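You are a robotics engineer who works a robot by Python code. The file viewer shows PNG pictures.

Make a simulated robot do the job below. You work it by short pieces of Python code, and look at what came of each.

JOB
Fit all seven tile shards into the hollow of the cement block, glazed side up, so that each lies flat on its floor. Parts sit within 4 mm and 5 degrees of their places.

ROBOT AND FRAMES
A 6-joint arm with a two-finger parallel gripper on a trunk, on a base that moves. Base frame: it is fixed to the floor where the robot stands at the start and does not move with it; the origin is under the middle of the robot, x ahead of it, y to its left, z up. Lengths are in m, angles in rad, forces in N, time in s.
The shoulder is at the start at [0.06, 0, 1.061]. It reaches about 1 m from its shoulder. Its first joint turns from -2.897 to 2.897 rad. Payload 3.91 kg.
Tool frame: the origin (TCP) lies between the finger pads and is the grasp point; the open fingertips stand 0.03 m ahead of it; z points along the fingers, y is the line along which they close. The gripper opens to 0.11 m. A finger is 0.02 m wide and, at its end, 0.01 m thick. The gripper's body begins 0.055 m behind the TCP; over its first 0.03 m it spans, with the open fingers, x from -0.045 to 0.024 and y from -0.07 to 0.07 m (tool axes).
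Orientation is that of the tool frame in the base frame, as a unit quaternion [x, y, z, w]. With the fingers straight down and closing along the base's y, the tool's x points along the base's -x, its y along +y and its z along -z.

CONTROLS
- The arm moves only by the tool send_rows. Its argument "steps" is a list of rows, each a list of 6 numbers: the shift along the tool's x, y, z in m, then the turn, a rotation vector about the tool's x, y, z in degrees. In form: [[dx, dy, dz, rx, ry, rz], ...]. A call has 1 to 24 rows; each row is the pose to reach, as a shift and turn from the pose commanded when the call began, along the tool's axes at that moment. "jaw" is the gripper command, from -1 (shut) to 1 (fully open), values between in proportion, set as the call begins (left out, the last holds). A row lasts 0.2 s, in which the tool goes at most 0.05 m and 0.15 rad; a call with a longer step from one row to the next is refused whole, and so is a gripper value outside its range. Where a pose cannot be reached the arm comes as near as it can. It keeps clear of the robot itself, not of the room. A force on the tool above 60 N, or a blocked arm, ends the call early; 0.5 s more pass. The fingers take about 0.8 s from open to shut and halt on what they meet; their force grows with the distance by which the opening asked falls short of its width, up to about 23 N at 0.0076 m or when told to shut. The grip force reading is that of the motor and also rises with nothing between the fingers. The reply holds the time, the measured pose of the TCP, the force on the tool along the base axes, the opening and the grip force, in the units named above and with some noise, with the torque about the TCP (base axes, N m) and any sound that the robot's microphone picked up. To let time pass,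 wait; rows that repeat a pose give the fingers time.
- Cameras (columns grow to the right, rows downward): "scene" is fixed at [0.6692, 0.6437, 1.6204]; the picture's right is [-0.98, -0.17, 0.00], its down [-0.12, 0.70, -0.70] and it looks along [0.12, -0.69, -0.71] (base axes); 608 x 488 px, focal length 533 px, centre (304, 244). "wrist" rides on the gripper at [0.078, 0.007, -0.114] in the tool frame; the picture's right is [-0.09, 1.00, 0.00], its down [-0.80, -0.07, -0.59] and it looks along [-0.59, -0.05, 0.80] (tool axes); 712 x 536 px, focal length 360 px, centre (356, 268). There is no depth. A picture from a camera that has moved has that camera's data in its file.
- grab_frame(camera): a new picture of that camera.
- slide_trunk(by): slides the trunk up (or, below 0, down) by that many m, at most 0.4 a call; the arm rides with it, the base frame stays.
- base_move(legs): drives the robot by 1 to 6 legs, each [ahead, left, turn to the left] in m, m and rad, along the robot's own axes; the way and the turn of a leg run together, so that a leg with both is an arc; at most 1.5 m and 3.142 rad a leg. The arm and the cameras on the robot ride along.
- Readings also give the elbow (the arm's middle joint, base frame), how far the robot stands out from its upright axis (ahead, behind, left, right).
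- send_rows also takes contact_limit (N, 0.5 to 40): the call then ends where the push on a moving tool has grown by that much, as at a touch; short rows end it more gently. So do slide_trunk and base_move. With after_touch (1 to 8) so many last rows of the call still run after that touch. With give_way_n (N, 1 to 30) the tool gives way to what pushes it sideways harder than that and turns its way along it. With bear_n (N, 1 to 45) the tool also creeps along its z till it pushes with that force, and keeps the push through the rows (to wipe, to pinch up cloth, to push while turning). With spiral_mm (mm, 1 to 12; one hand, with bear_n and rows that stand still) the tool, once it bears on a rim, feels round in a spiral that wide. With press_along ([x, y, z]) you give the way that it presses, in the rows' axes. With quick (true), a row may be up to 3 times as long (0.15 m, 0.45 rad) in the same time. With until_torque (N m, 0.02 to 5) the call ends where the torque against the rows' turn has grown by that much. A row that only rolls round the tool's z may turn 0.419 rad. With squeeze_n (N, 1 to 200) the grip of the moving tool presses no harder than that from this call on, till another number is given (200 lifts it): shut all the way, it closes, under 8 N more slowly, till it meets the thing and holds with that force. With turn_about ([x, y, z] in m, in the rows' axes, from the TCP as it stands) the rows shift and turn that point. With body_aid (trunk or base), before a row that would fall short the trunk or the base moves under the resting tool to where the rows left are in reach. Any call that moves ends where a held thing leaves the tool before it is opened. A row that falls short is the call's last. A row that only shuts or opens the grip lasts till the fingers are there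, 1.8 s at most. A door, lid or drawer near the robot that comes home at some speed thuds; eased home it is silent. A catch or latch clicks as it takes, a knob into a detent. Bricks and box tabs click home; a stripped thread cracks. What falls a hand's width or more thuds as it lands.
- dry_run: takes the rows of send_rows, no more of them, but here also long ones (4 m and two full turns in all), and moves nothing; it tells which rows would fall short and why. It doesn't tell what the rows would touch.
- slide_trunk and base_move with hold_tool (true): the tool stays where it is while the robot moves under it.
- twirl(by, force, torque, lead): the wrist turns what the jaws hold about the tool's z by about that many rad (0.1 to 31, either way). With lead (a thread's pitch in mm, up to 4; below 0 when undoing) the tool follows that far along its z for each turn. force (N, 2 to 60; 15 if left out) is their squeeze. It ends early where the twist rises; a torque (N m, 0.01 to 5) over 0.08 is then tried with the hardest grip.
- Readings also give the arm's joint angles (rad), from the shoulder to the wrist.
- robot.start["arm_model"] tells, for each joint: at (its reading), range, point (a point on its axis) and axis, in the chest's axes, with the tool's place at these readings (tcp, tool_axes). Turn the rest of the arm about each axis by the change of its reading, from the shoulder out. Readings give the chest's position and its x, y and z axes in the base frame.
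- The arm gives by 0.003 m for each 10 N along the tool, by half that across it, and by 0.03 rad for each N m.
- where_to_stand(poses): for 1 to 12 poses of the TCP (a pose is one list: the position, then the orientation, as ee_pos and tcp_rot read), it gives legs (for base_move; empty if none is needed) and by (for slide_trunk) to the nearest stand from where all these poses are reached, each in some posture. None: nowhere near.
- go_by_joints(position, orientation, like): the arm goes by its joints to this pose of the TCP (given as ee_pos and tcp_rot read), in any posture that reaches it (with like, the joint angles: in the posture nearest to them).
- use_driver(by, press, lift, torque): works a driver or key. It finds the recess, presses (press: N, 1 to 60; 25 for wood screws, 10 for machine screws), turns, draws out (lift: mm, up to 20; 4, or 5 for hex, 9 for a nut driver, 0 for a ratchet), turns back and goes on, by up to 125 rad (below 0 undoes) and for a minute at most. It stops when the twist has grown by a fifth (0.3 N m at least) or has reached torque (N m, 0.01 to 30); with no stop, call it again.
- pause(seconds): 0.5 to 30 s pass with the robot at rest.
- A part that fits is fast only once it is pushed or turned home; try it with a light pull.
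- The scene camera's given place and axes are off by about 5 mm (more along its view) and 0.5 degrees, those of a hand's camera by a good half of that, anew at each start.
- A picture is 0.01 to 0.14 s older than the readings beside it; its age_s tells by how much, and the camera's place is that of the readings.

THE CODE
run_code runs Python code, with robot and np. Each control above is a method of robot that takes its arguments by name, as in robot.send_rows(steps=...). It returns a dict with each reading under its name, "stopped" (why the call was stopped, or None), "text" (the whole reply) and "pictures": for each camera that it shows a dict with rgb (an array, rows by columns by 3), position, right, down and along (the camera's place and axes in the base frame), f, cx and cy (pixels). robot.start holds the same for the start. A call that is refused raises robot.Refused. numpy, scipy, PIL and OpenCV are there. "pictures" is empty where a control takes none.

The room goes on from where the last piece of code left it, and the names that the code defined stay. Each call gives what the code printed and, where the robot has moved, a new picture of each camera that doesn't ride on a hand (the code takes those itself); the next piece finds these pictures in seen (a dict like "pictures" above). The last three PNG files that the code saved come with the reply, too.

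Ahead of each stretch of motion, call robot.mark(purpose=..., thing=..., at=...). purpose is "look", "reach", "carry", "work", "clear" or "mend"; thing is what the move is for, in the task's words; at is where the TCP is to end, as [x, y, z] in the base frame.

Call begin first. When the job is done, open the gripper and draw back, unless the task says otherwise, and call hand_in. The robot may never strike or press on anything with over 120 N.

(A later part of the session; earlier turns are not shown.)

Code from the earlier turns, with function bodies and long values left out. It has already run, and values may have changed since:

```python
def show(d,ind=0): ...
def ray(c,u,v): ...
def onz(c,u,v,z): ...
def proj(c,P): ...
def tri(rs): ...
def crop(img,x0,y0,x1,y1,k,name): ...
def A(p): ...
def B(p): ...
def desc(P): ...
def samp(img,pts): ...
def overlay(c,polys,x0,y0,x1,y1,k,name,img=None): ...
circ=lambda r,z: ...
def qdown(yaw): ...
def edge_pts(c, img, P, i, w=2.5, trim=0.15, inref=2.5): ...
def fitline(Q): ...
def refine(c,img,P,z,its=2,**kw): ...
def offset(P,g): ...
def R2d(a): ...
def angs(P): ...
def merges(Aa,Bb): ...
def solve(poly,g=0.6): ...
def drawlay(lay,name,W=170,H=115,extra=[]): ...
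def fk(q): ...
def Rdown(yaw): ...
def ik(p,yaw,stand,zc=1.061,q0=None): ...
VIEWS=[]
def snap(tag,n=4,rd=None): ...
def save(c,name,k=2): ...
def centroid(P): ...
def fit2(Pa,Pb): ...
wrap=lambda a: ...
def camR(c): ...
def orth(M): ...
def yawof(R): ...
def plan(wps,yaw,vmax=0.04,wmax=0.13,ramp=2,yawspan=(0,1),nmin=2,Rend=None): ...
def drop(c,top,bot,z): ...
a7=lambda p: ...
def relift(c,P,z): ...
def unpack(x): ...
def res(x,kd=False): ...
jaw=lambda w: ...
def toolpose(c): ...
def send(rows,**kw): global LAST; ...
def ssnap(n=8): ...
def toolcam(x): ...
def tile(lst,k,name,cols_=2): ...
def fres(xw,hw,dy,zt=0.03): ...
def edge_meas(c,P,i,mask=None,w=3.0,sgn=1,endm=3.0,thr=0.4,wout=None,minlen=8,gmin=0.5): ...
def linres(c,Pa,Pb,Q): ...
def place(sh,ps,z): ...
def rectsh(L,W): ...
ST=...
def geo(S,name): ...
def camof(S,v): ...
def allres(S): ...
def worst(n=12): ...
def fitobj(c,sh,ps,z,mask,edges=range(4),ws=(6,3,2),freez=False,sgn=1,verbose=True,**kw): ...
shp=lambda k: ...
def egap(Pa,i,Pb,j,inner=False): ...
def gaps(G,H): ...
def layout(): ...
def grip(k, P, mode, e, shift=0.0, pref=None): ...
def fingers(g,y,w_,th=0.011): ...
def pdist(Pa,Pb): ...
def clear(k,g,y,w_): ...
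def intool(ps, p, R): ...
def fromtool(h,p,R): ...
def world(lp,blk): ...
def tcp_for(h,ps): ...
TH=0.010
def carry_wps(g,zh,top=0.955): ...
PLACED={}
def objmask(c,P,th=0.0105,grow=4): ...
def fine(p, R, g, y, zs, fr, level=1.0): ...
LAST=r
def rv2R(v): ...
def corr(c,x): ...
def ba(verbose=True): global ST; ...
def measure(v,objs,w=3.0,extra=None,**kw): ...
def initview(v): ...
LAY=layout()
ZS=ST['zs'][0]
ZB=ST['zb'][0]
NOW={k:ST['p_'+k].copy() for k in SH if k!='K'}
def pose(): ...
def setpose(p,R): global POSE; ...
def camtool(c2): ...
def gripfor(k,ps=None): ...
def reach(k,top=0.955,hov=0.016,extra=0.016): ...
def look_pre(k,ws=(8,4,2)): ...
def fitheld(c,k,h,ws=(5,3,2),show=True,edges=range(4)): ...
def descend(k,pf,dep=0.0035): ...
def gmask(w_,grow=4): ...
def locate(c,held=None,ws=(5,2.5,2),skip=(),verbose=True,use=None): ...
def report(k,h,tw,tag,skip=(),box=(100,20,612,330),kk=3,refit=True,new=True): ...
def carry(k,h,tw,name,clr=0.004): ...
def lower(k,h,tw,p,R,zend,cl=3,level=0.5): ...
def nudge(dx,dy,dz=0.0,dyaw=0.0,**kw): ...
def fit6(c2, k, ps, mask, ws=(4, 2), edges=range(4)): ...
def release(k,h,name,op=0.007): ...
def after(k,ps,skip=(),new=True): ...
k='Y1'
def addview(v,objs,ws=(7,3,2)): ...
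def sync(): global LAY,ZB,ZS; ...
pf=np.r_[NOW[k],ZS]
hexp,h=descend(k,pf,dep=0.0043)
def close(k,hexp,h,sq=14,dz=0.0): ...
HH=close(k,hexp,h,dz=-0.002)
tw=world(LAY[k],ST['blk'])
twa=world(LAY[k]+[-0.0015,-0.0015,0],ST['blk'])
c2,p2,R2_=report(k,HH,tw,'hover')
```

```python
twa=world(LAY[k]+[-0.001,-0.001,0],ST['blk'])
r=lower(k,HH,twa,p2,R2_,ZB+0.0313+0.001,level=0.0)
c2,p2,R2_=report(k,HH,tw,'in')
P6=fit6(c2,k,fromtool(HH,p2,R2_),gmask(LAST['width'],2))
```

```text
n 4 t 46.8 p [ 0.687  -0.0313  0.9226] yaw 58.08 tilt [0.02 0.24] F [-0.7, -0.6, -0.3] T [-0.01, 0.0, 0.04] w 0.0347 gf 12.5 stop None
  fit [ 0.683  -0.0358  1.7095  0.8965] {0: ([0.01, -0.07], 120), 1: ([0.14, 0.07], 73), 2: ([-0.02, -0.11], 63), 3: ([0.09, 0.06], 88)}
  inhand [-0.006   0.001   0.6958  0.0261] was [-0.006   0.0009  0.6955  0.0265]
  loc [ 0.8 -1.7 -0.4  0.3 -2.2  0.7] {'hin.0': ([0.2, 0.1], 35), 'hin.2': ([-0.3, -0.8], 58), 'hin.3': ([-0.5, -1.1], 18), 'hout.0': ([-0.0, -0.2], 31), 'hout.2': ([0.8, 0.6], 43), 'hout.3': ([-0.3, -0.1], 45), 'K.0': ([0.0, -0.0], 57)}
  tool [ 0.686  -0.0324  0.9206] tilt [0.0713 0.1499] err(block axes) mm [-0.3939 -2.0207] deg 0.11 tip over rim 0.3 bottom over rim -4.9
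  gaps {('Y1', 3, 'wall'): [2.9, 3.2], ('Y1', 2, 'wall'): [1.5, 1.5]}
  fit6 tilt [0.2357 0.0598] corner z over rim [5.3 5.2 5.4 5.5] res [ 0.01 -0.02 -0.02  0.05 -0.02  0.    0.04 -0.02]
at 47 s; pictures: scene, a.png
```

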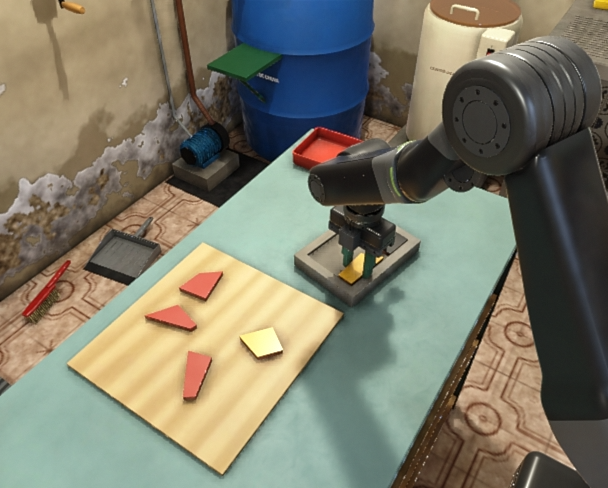

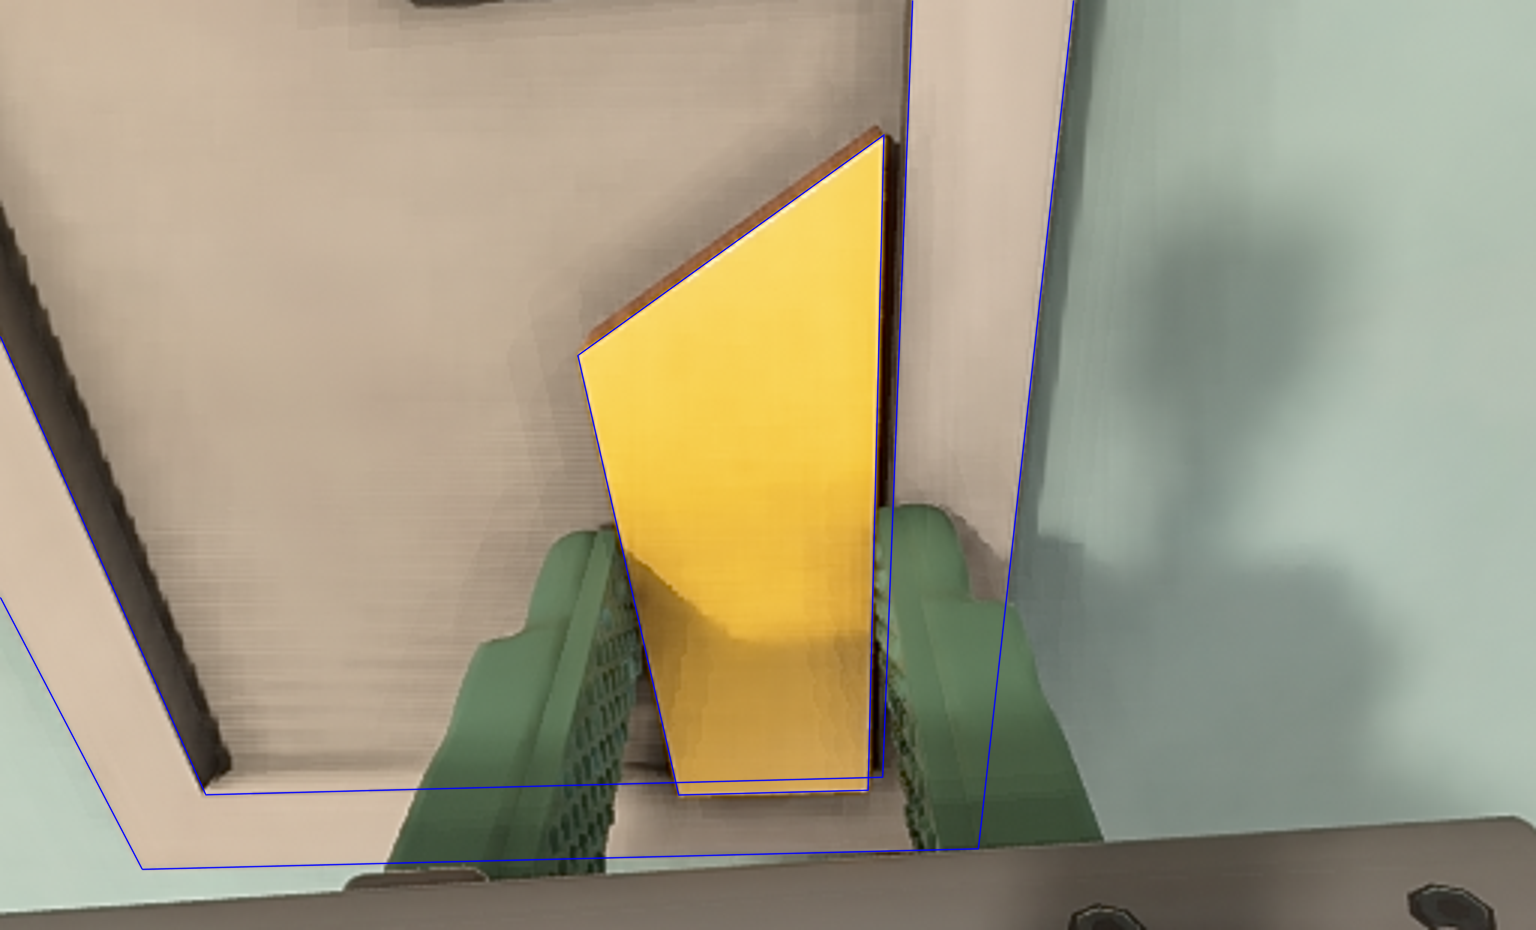

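```python
r=nudge(0.3,1.9,0.0)
c2,p2,R2_=report(k,HH,tw,'in2')
ps=fromtool(HH,p2,R2_);e=R2d(-ST['blk'][2])@(ps[:2]-tw[:2])*1000
if np.abs(e).max()<0.9: pf=release(k,HH,'long yellow tile shard')
```

```text
n 1 t 47.4 p [ 0.6853 -0.0302  0.9213] yaw 58.07 tilt [-0.1   0.23] F [0.6, 0.0, 0.1] T [-0.03, 0.02, 0.03] w 0.0347 gf 13.2 stop None
  fit [ 0.6813 -0.0347  1.7092  0.8952] {0: ([0.02, -0.08], 120), 1: ([0.12, 0.07], 73), 2: ([-0.0, -0.12], 63), 3: ([0.08, 0.06], 88)}
  inhand [-0.006   0.001   0.6958  0.0262] was [-0.006   0.0009  0.6955  0.0265]
  loc [ 0.6 -2.  -0.1  0.1 -1.5  0.2] {'hin.0': ([0.1, 0.2], 10), 'hin.2': ([-0.3, -0.7], 58), 'hin.3': ([-0.7, -0.7], 27), 'hout.0': ([0.1, -0.2], 30), 'hout.2': ([0.8, 0.8], 41), 'hout.3': ([0.1, -0.1], 44), 'K.0': ([0.0, -0.0], 52)}
  tool [ 0.6848 -0.0312  0.9203] tilt [-0.0475  0.1435] err(block axes) mm [-0.1781 -0.3205] deg 0.07 tip over rim -0.0 bottom over rim -5.2
  gaps {('Y1', 3, 'wall'): [1.2, 1.4], ('Y1', 2, 'wall'): [1.3, 1.2]}
n 1 t 48.4 p [ 0.6848 -0.0312  0.9202] yaw 58.16 tilt [-0.01  0.09] F [0.3, -0.1, -0.4] T [0.02, -0.01, -0.02] w 0.0415 gf 0.0 stop None
['mean force: [-0.06, -0.27, 0.02]']
  loc [ 0.8 -2.4 -0.2  0.5 -0.1 -0.6] {'hin.0': ([0.2, 0.3], 11), 'hin.2': ([-0.2, -0.6], 58), 'hin.3': ([-0.9, -1.2], 26), 'hout.0': ([0.0, -0.1], 29), 'hout.2': ([0.8, 0.8], 41), 'hout.3': ([0.0, -0.0], 40), 'K.0': ([0.2, -0.1], 74)}
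  fit [ 0.6811 -0.0356  1.7104  0.8915] {0: ([-0.14, -0.18], 120), 1: ([-0.08, -0.02], 120), 2: ([-0.42, -0.33], 62), 3: ([-0.06, -0.29], 120)}
  fit6 tilt [ 0.0107 -0.2025] corner z over rim [2.7 2.9 3.  2.9] res [ 0.01 -0.03 -0.05  0.1  -0.04  0.    0.09 -0.04]
  gaps {('Y1', 3, 'wall'): [1.2, 1.6], ('Y1', 2, 'wall'): [1.0, 1.0]}
  off place mm [ 0.1058 -0.3987] deg 0.20840399519594954
at 48 s; pictures: scene, a.png, b.png
```

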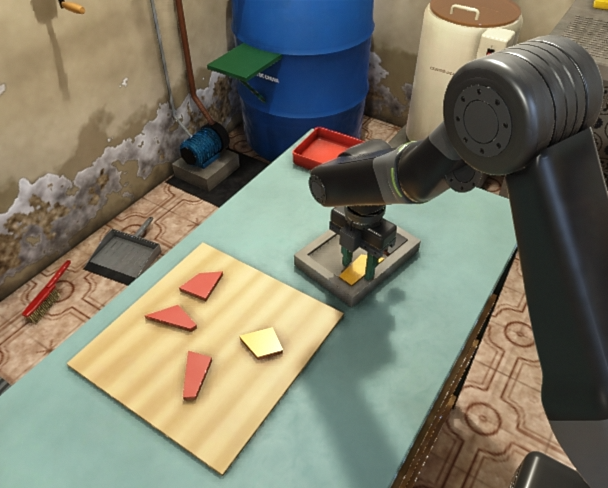

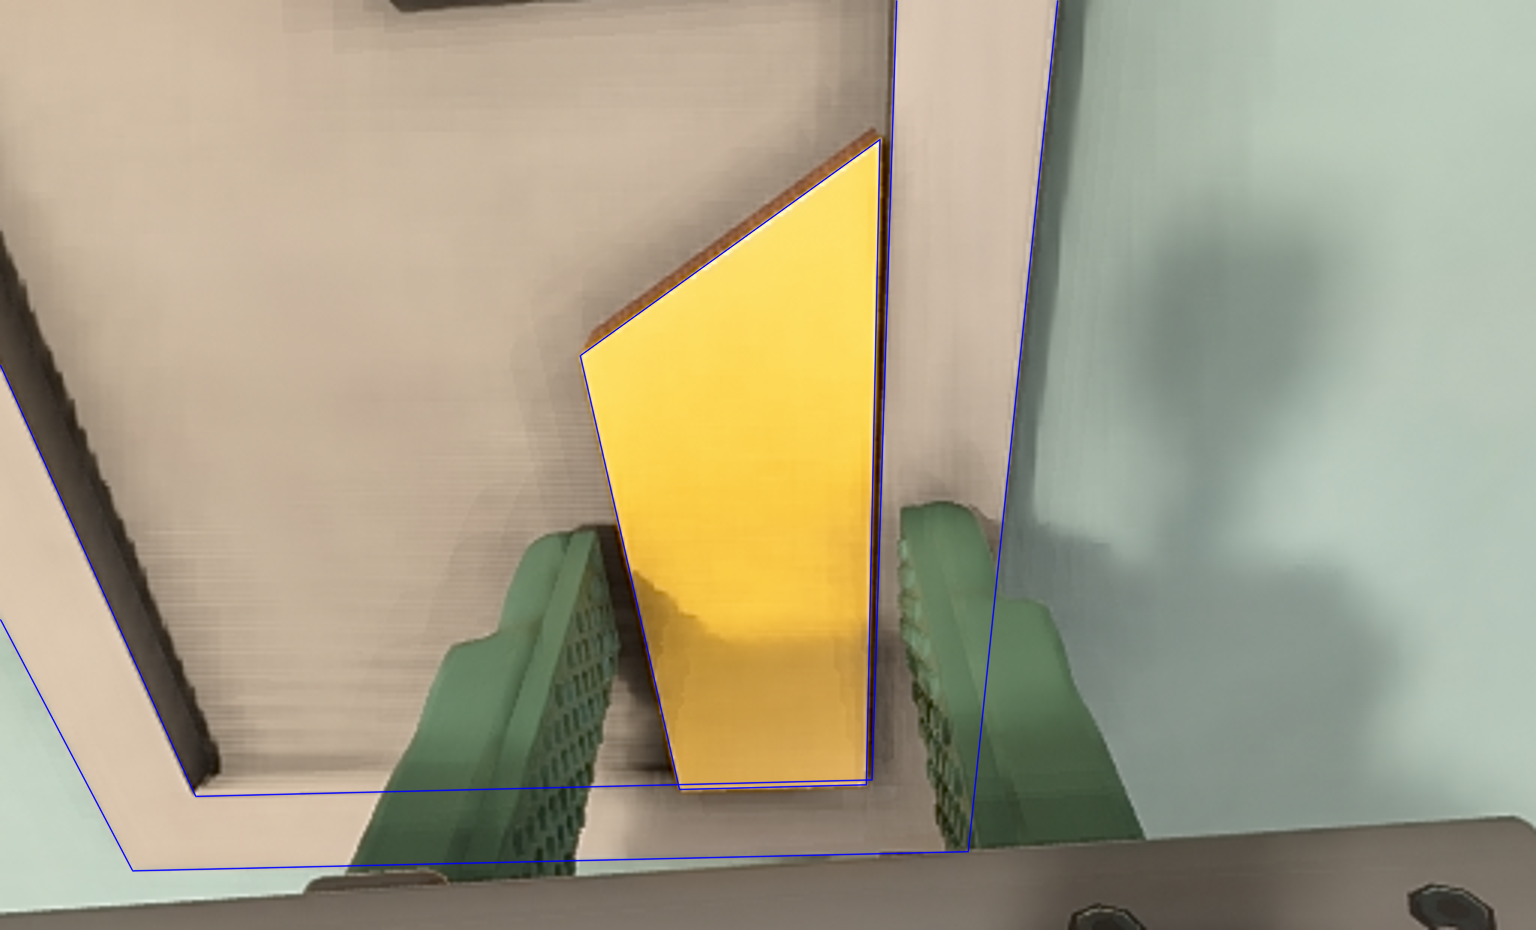

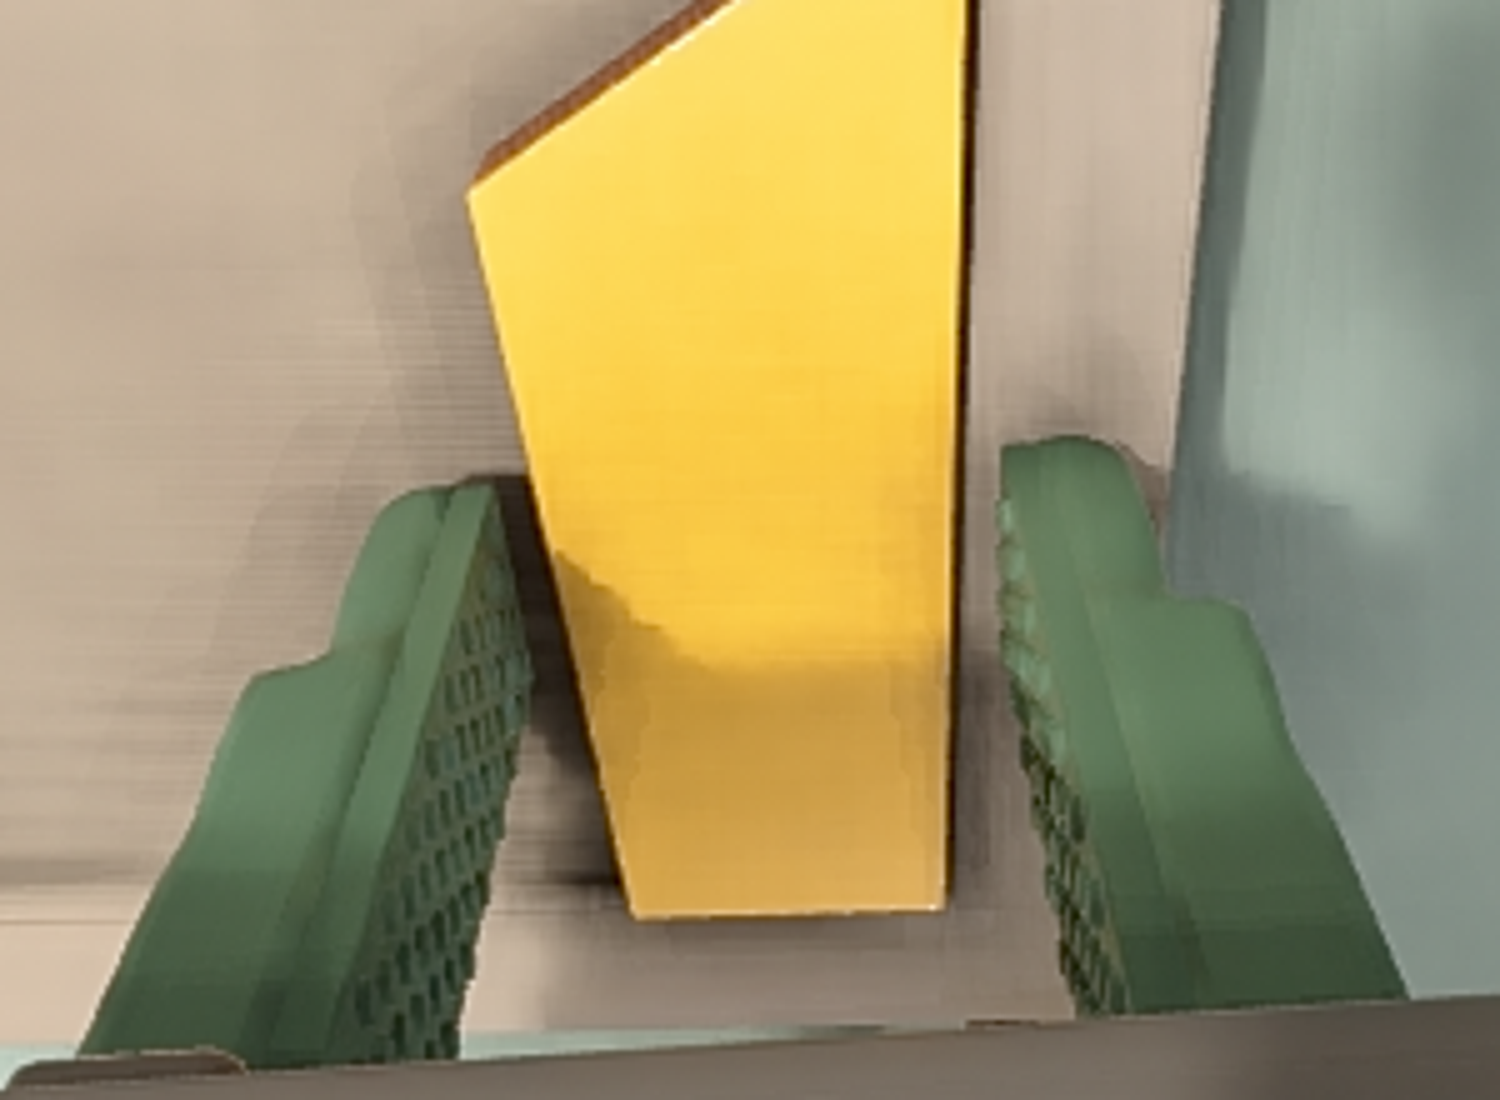

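```python
tag={c['tag']:i for i,c in enumerate(VIEWS)}
ST['p_Y1_in']=PLACED['Y1'][:3].copy()
addview(tag['relY1'],['Y1_in',('K_in',[0]),('P_in',[0]),'hin','hout'],ws=(2,2));sync()
setpose(*camtool(camof(ST,tag['relY1'])))
print({a:np.round(b*1000,1).tolist() for a,b in gaps({m:place(shp(m),q,0) for m,q in PLACED.items()},geo(ST,'hin')).items()})
k='R1';rows,g,y,wd=reach(k);t=robot.dry_run(steps=rows)['text'];print(t);assert 'every row is in reach' in t
robot.mark(purpose='reach',thing='broad red tile shard',at=[float(g[0]),float(g[1]),float(ZS+0.027)])
r=send(rows,jaw=jaw(wd+0.018));print(g,np.degrees(y))
pf=look_pre(k)
```

```text
gap [2.8748 1.0297] rms 0.15872842315157232
{('K', 1, 'wall'): [0.9, 1.4], ('K', 2, 'wall'): [1.2, 1.3], ('Y1', 3, 'wall'): [1.1, 1.6], ('Y1', 2, 'wall'): [1.2, 1.3], ('P', 3, 'wall'): [1.1, 1.3], ('P', 2, 'wall'): [1.0, 1.5], ('P', 1, 'K'): [2.5, 2.8]}
every row is in reach
n 11 t 51.8 p [0.9564 0.0425 0.9268] yaw 15.68 tilt [0.07 0.22] F [0.7, 0.5, 0.7] T [-0.03, 0.01, -0.03] w 0.0803 gf 0.2 stop None
[0.957 0.043] 15.4069843033447
  fit [ 0.9659  0.0389 -0.0014  0.879 ] {0: ([-0.08, 0.06], 120), 1: ([-0.07, 0.11], 89), 2: ([0.02, -0.06], 86), 3: ([0.14, -0.1], 100)}
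  was [ 0.9655  0.0401 -0.0017] 0.8784303902832326
at 52 s; pictures: scene, a.png
```

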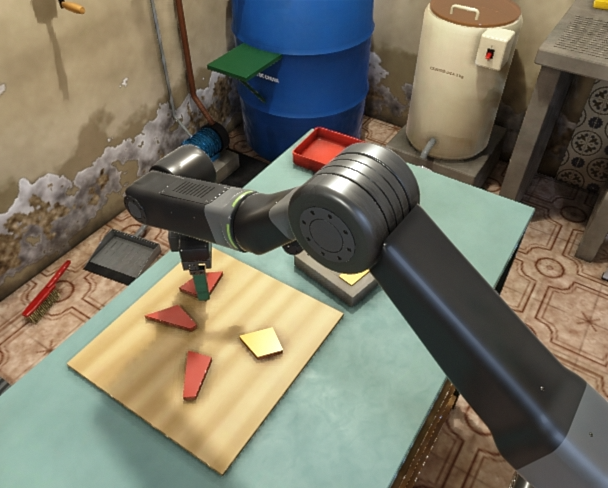

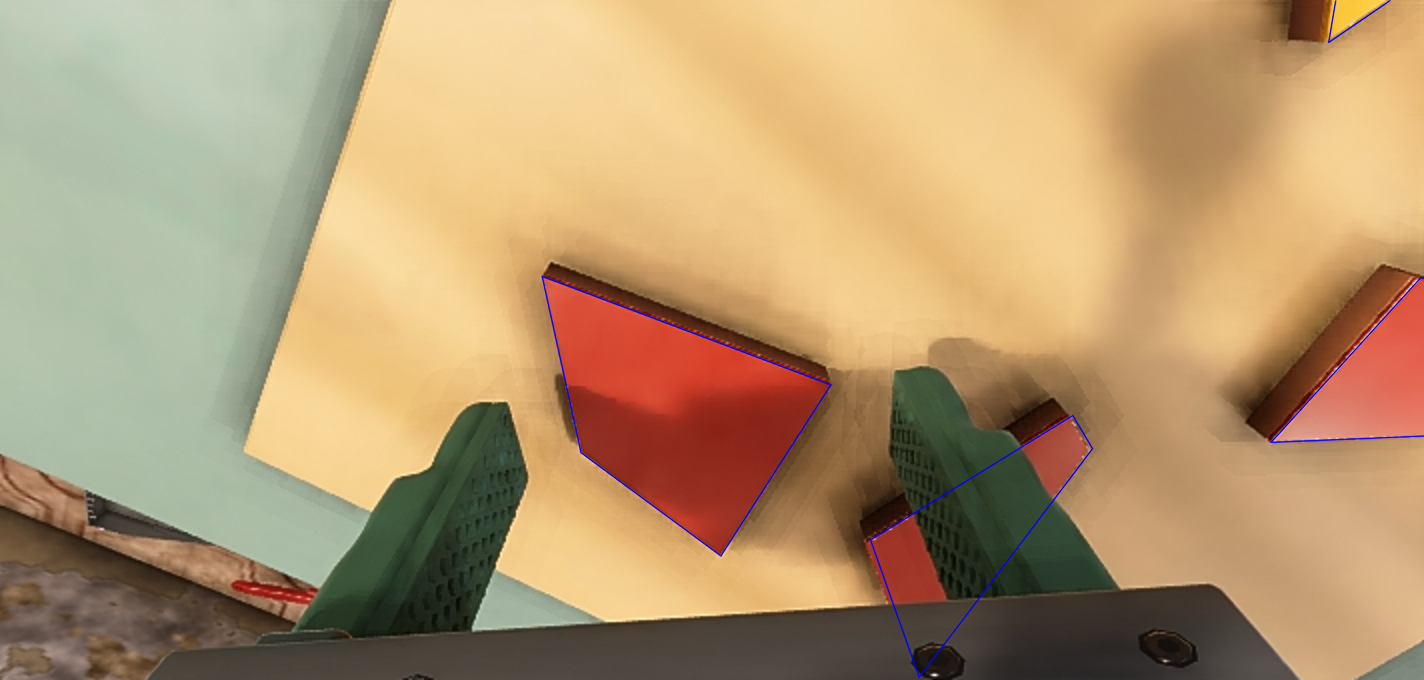

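```python
def pick(k,pf,dep):
    hexp,h=descend(k,pf,dep=dep);d=0.03-h[3]
    if abs(h[0]-hexp[0])>0.0035 or abs(h[1]-hexp[1])>0.005 or not 0.0005<d<0.0075: print('not closing');return hexp,h,None
    dz=0.0 if 0.003<d<0.005 else 0.0039-d
    return hexp,h,close(k,hexp,h,dz=dz)
hexp,h,HH=pick(k,pf,0.0035)
```

```text
n 4 t 52.8 p [0.9574 0.0427 0.9024] yaw 15.18 tilt [ 0.06 -0.28] F [0.2, 0.9, -0.1] T [0.01, 0.03, -0.01] w 0.0803 gf 0.0 stop None
  fit [ 0.9649  0.0399 -0.0023  0.878 ] {0: ([-0.13, 0.16], 120), 1: ([0.1, -0.2], 90), 2: ([0.05, 0.03], 95), 3: ([0.16, -0.19], 107)}
  expected [ 0.0074 -0.0051 -0.2706  0.0265] got [ 0.0065 -0.0046 -0.2673  0.0244] pad depth 5.6
n 2 t 54.1 p [0.9579 0.044  0.9061] yaw 15.09 tilt [-0.06 -0.14] F [-1.0, 0.4, 2.5] T [0.03, -0.01, 0.02] w 0.0622 gf 12.5 stop None
  fit [ 0.9661  0.0409 -0.0051  0.8789] {0: ([-0.09, 0.09], 112), 1: ([-0.02, 0.02], 42), 2: ([0.01, -0.01], 94), 3: ([0.15, -0.13], 99)}
  held [ 0.0071 -0.005  -0.2684  0.0271] pad depth 2.9
at 54 s; pictures: scene, a.png
```

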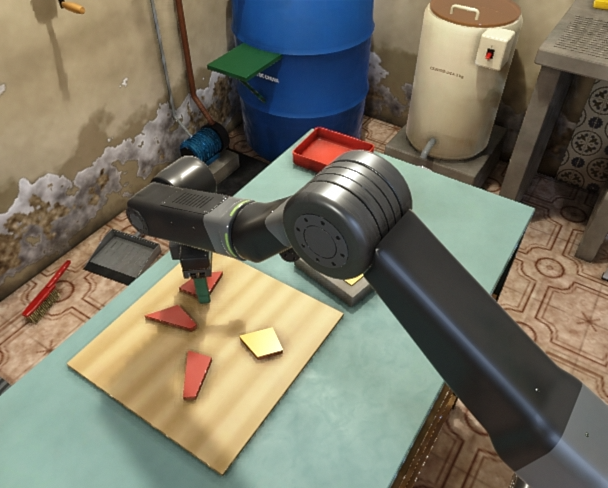

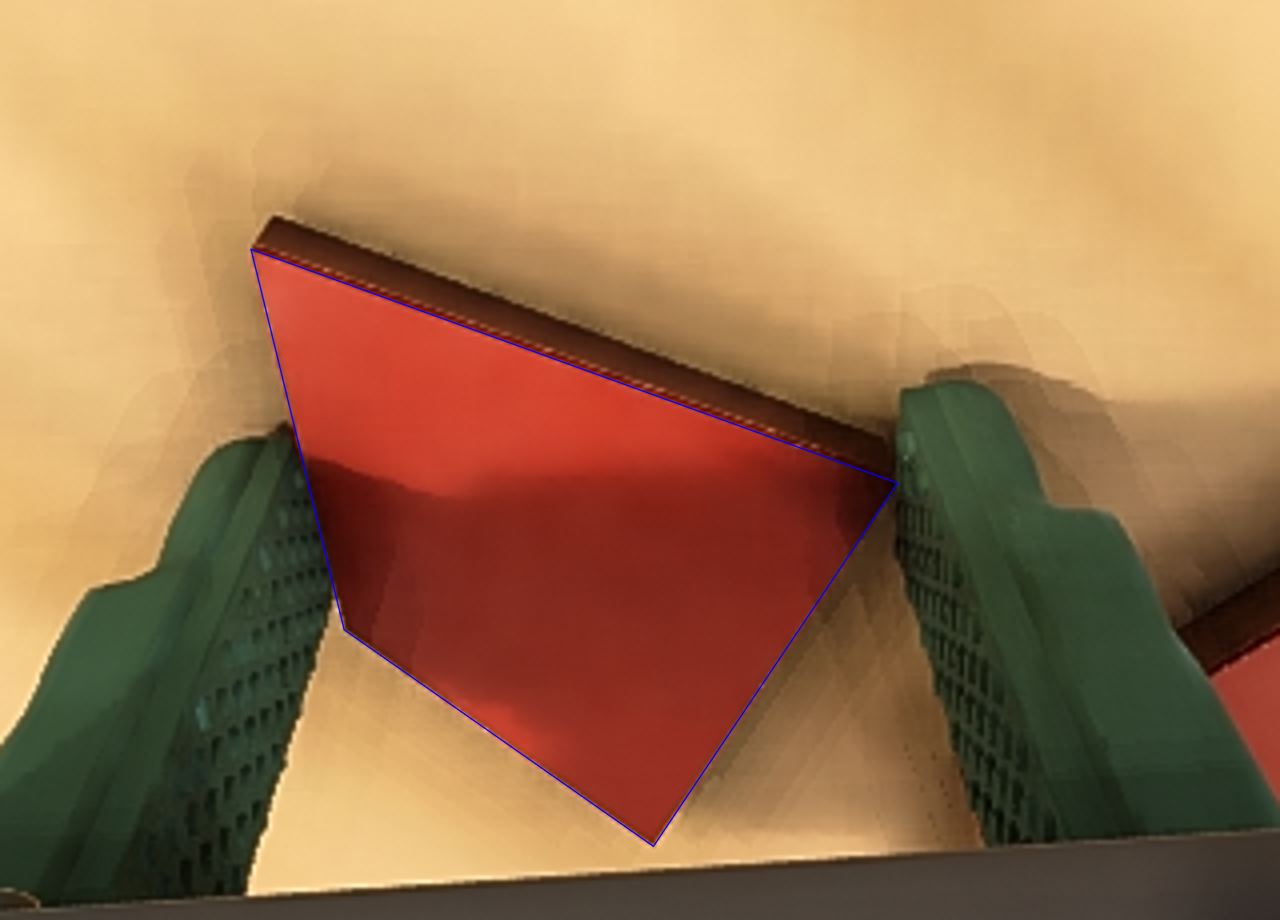

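```python
def soften(rows):
    # split the last step so that the hand eases in
    a,b=np.array(rows[-2]),np.array(rows[-1])
    return (rows[:-1]+[(a+(b-a)*f).tolist() for f in(0.7,0.93,1.0)]) if len(rows)<=22 else rows
def carry(k,h,tw,name,clr=0.004):
    g,y=tcp_for(h,tw);zh=ZB+0.0028+TH+h[3]+clr
    rows=soften(plan(carry_wps(g,zh),y,vmax=0.035,yawspan=(0.07,0.93)));t=robot.dry_run(steps=rows)['text'];print(t,g,np.degrees(y),zh)
    assert 'every row is in reach' in t
    robot.mark(purpose='carry',thing=name,at=[float(g[0]),float(g[1]),float(ZB+0.034)])
    NOW.pop(k,None);return send(rows)
tw=world(LAY[k],ST['blk']);twa=world(LAY[k]+[-0.001,-0.0005,0],ST['blk'])
r=carry(k,HH,twa,'broad red tile shard',clr=0.004)
c2,p2,R2_=report(k,HH,tw,'hover')
P6=fit6(c2,k,fromtool(HH,p2,R2_),gmask(LAST['width'],2))
```

```text
every row is in reach [ 0.7176 -0.0423] -3.794415407644921 0.9329143980001431
n 13 t 57.8 p [ 0.7176 -0.0428  0.9321] yaw -3.45 tilt [0.15 0.24] F [1.0, -0.2, -0.2] T [0.01, 0.03, -0.03] w 0.0624 gf 12.0 stop None
  fit [ 0.7246 -0.0481 -0.3314  0.905 ] {0: ([-0.18, 0.1], 97), 1: ([-0.05, 0.16], 42), 2: ([0.02, -0.21], 94), 3: ([-0.0, 0.05], 102)}
  inhand [ 0.0072 -0.0049 -0.2711  0.0271] was [ 0.0071 -0.005  -0.2684  0.0271]
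  loc [-0.2  3.8  0.6 -1.4  0.5  0.2] {'hin.0': ([0.3, 0.4], 51), 'hin.2': ([-0.1, -0.5], 65), 'hout.0': ([-0.5, -0.2], 23), 'hout.2': ([1.0, 0.8], 54), 'hout.3': ([0.3, -0.2], 68), 'K.0': ([-0.1, -0.0], 94), 'K.3': ([0.0, 0.3], 114), 'P.0': ([-0.1, -0.0], 109), 'P.1': ([0.2, 0.0], 113), 'P.2': ([-0.1, -0.1], 35), 'P.3': ([-0.1, -0.2], 62), 'Y1.0': ([0.2, 0.1], 118), 'Y1.1': ([0.0, -0.0], 115), 'Y1.2': ([0.1, 0.2], 63), 'Y1.3': ([0.1, -0.1], 116)}
  tool [ 0.7179 -0.0438  0.9323] tilt [0.1888 0.4325] err(block axes) mm [-1.7879 -1.5769] deg 0.44 tip over rim 12.0 bottom over rim 6.2
  gaps {('R1', 3, 'wall'): [2.5, 3.0], ('R1', 0, 'Y1'): [3.8, 4.0]}
  fit6 tilt [ 0.027  -0.2536] corner z over rim [16.  15.9 16.1 16.2] res [-0.09  0.08 -0.1   0.12  0.1  -0.13  0.06 -0.05]
at 58 s; pictures: scene, a.png
```

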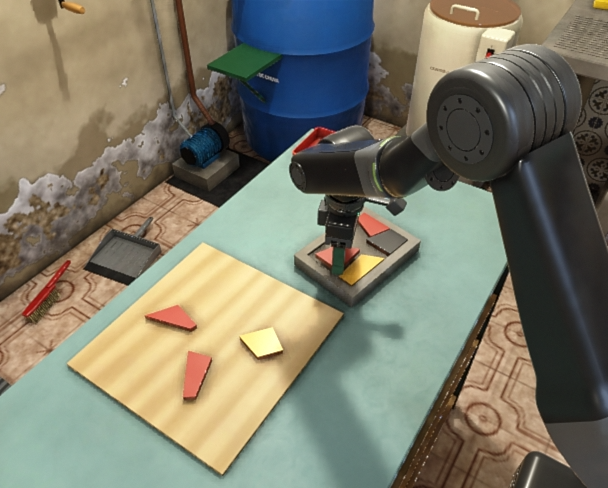

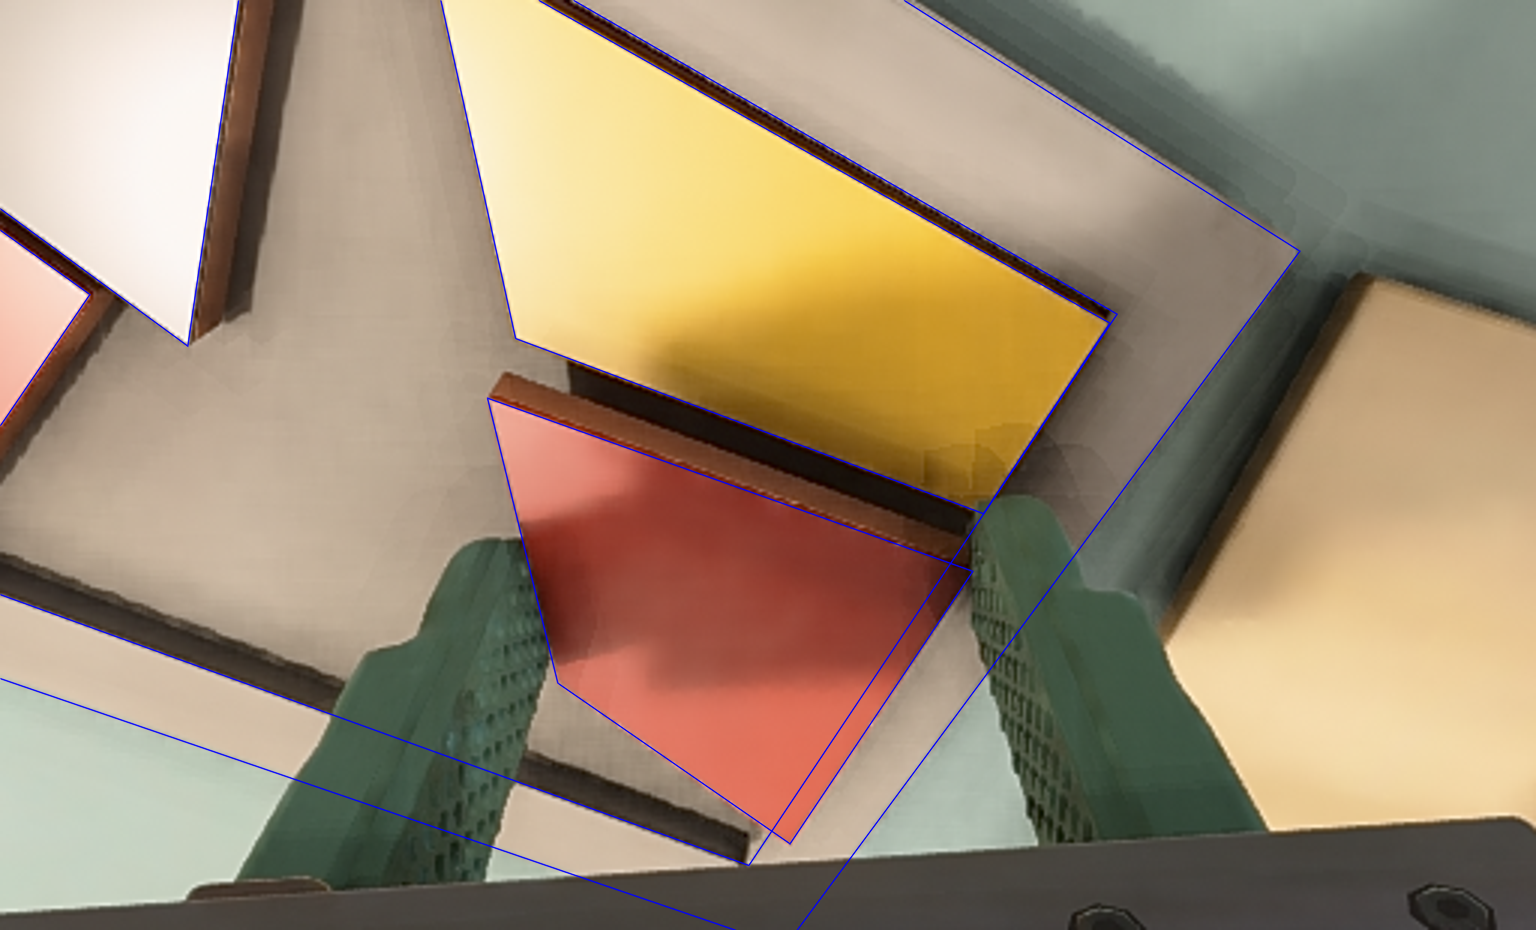

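```python
def lower2(k,h,tw,p,R,zend,fr=(0.15,0.3,0.35,0.6,1.0),zf=(0.2,0.5,0.8,0.97,1.0),gain=0.85,cl=3):
    g,y=tcp_for(h,tw);dz=zend-p[2];g=p[:2]+(g-p[:2])*gain
    rows=fine(p,R,g,y,p[2]+dz*np.array(zf),fr,level=0.0)
    return send(rows,contact_limit=cl)
twb=world(LAY[k]+[0.0,0.0003,0],ST['blk'])
r=lower2(k,HH,twb,p2,R2_,ZB+0.0028+0.0313+0.0008)
c2,p2,R2_=report(k,HH,tw,'in')
P6=fit6(c2,k,fromtool(HH,p2,R2_),gmask(LAST['width'],2))
```

```text
n 5 t 58.9 p [ 0.718  -0.0416  0.9241] yaw -3.7 tilt [0.11 0.11] F [-0.2, -0.7, -0.4] T [-0.03, 0.03, 0.0] w 0.0624 gf 12.1 stop None
  fit [ 0.7249 -0.047  -0.3346  0.897 ] {0: ([-0.17, 0.08], 111), 1: ([-0.02, 0.13], 42), 2: ([-0.02, -0.15], 94), 3: ([-0.01, 0.07], 99)}
  inhand [ 0.0072 -0.0049 -0.27    0.0271] was [ 0.0071 -0.005  -0.2684  0.0271]
  loc [-0.2  1.   2.2 -0.2 -0.  -0.2] {'hin.0': ([0.3, 0.4], 52), 'hin.2': ([-0.1, -0.5], 57), 'hout.0': ([-0.5, -0.1], 23), 'hout.2': ([0.9, 0.8], 48), 'hout.3': ([0.4, -0.3], 53), 'K.0': ([-0.0, -0.0], 95), 'K.3': ([-0.0, 0.3], 98), 'P.0': ([0.0, 0.1], 110), 'P.1': ([0.2, 0.1], 93), 'P.3': ([-0.2, -0.2], 54), 'Y1.0': ([0.3, 0.2], 120), 'Y1.2': ([0.1, 0.2], 55), 'Y1.3': ([0.1, -0.1], 118)}
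  tool [ 0.7179 -0.0417  0.9243] tilt [0.1404 0.2269] err(block axes) mm [-0.2124 -0.4075] deg 0.03 tip over rim 4.0 bottom over rim -1.9
  gaps {('R1', 3, 'wall'): [1.1, 1.3], ('R1', 0, 'Y1'): [3.0, 2.6]}
  fit6 tilt [-0.1033 -0.2156] corner z over rim [8.  7.9 8.1 8.2] res [-0.07  0.06 -0.07  0.09  0.07 -0.1   0.05 -0.04]
at 59 s; pictures: scene, a.png
```

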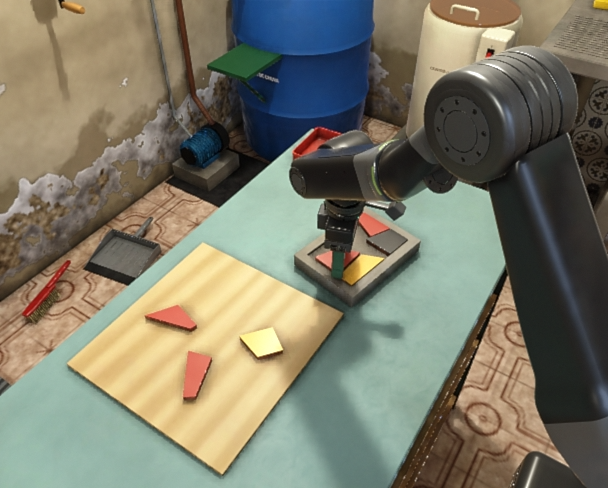

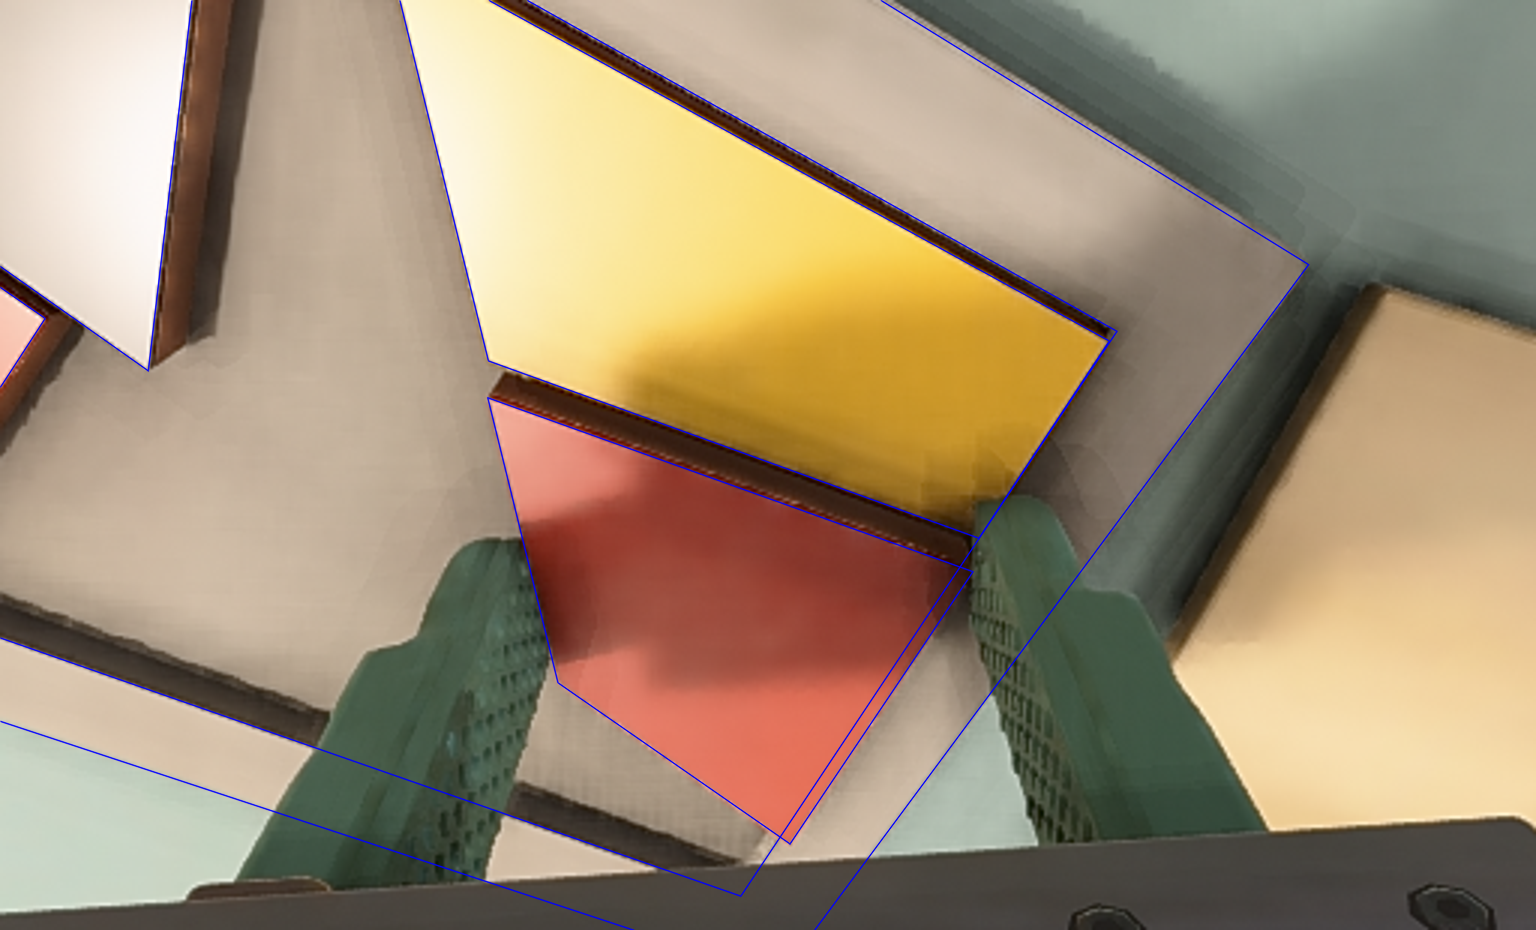

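```python
pf=release(k,HH,'broad red tile shard')
```

```text
n 1 t 59.9 p [ 0.7171 -0.0415  0.9235] yaw -4.24 tilt [0.04 0.2 ] F [0.3, 0.3, -0.3] T [-0.01, 0.01, -0.01] w 0.0689 gf 0.0 stop None
['mean force: [-0.1, 0.14, -0.06]']
  loc [-0.7  1.1  1.1  0.   0.9 -0.1] {'hin.0': ([0.3, 0.4], 53), 'hin.2': ([-0.1, -0.5], 56), 'hout.0': ([-0.5, -0.1], 23), 'hout.2': ([0.9, 0.9], 45), 'hout.3': ([0.5, -0.3], 56), 'K.0': ([-0.0, -0.0], 97), 'K.3': ([-0.1, 0.3], 97), 'P.0': ([0.1, 0.1], 110), 'P.1': ([0.2, 0.1], 92), 'P.3': ([-0.1, -0.2], 55), 'Y1.0': ([0.3, 0.1], 120), 'Y1.2': ([0.1, 0.2], 55), 'Y1.3': ([0.1, -0.1], 120)}
  fit [ 0.7242 -0.0462 -0.3423  0.8915] {0: ([-0.32, -0.24], 119), 1: ([-0.14, -0.29], 89), 2: ([-0.15, -0.22], 92), 3: ([-0.29, -0.6], 106)}
  fit6 tilt [-0.2159  0.2805] corner z over rim [3.3 3.7 3.5 3.2] res [-0.07  0.06  0.03 -0.07  0.08 -0.06  0.02 -0.04]
  gaps {('R1', 3, 'wall'): [1.0, 0.7], ('R1', 0, 'Y1'): [2.2, 1.4]}
  off place mm [0.1882 0.5856] deg -0.43881295988329405
at 60 s; pictures: scene, a.png, b.png
```

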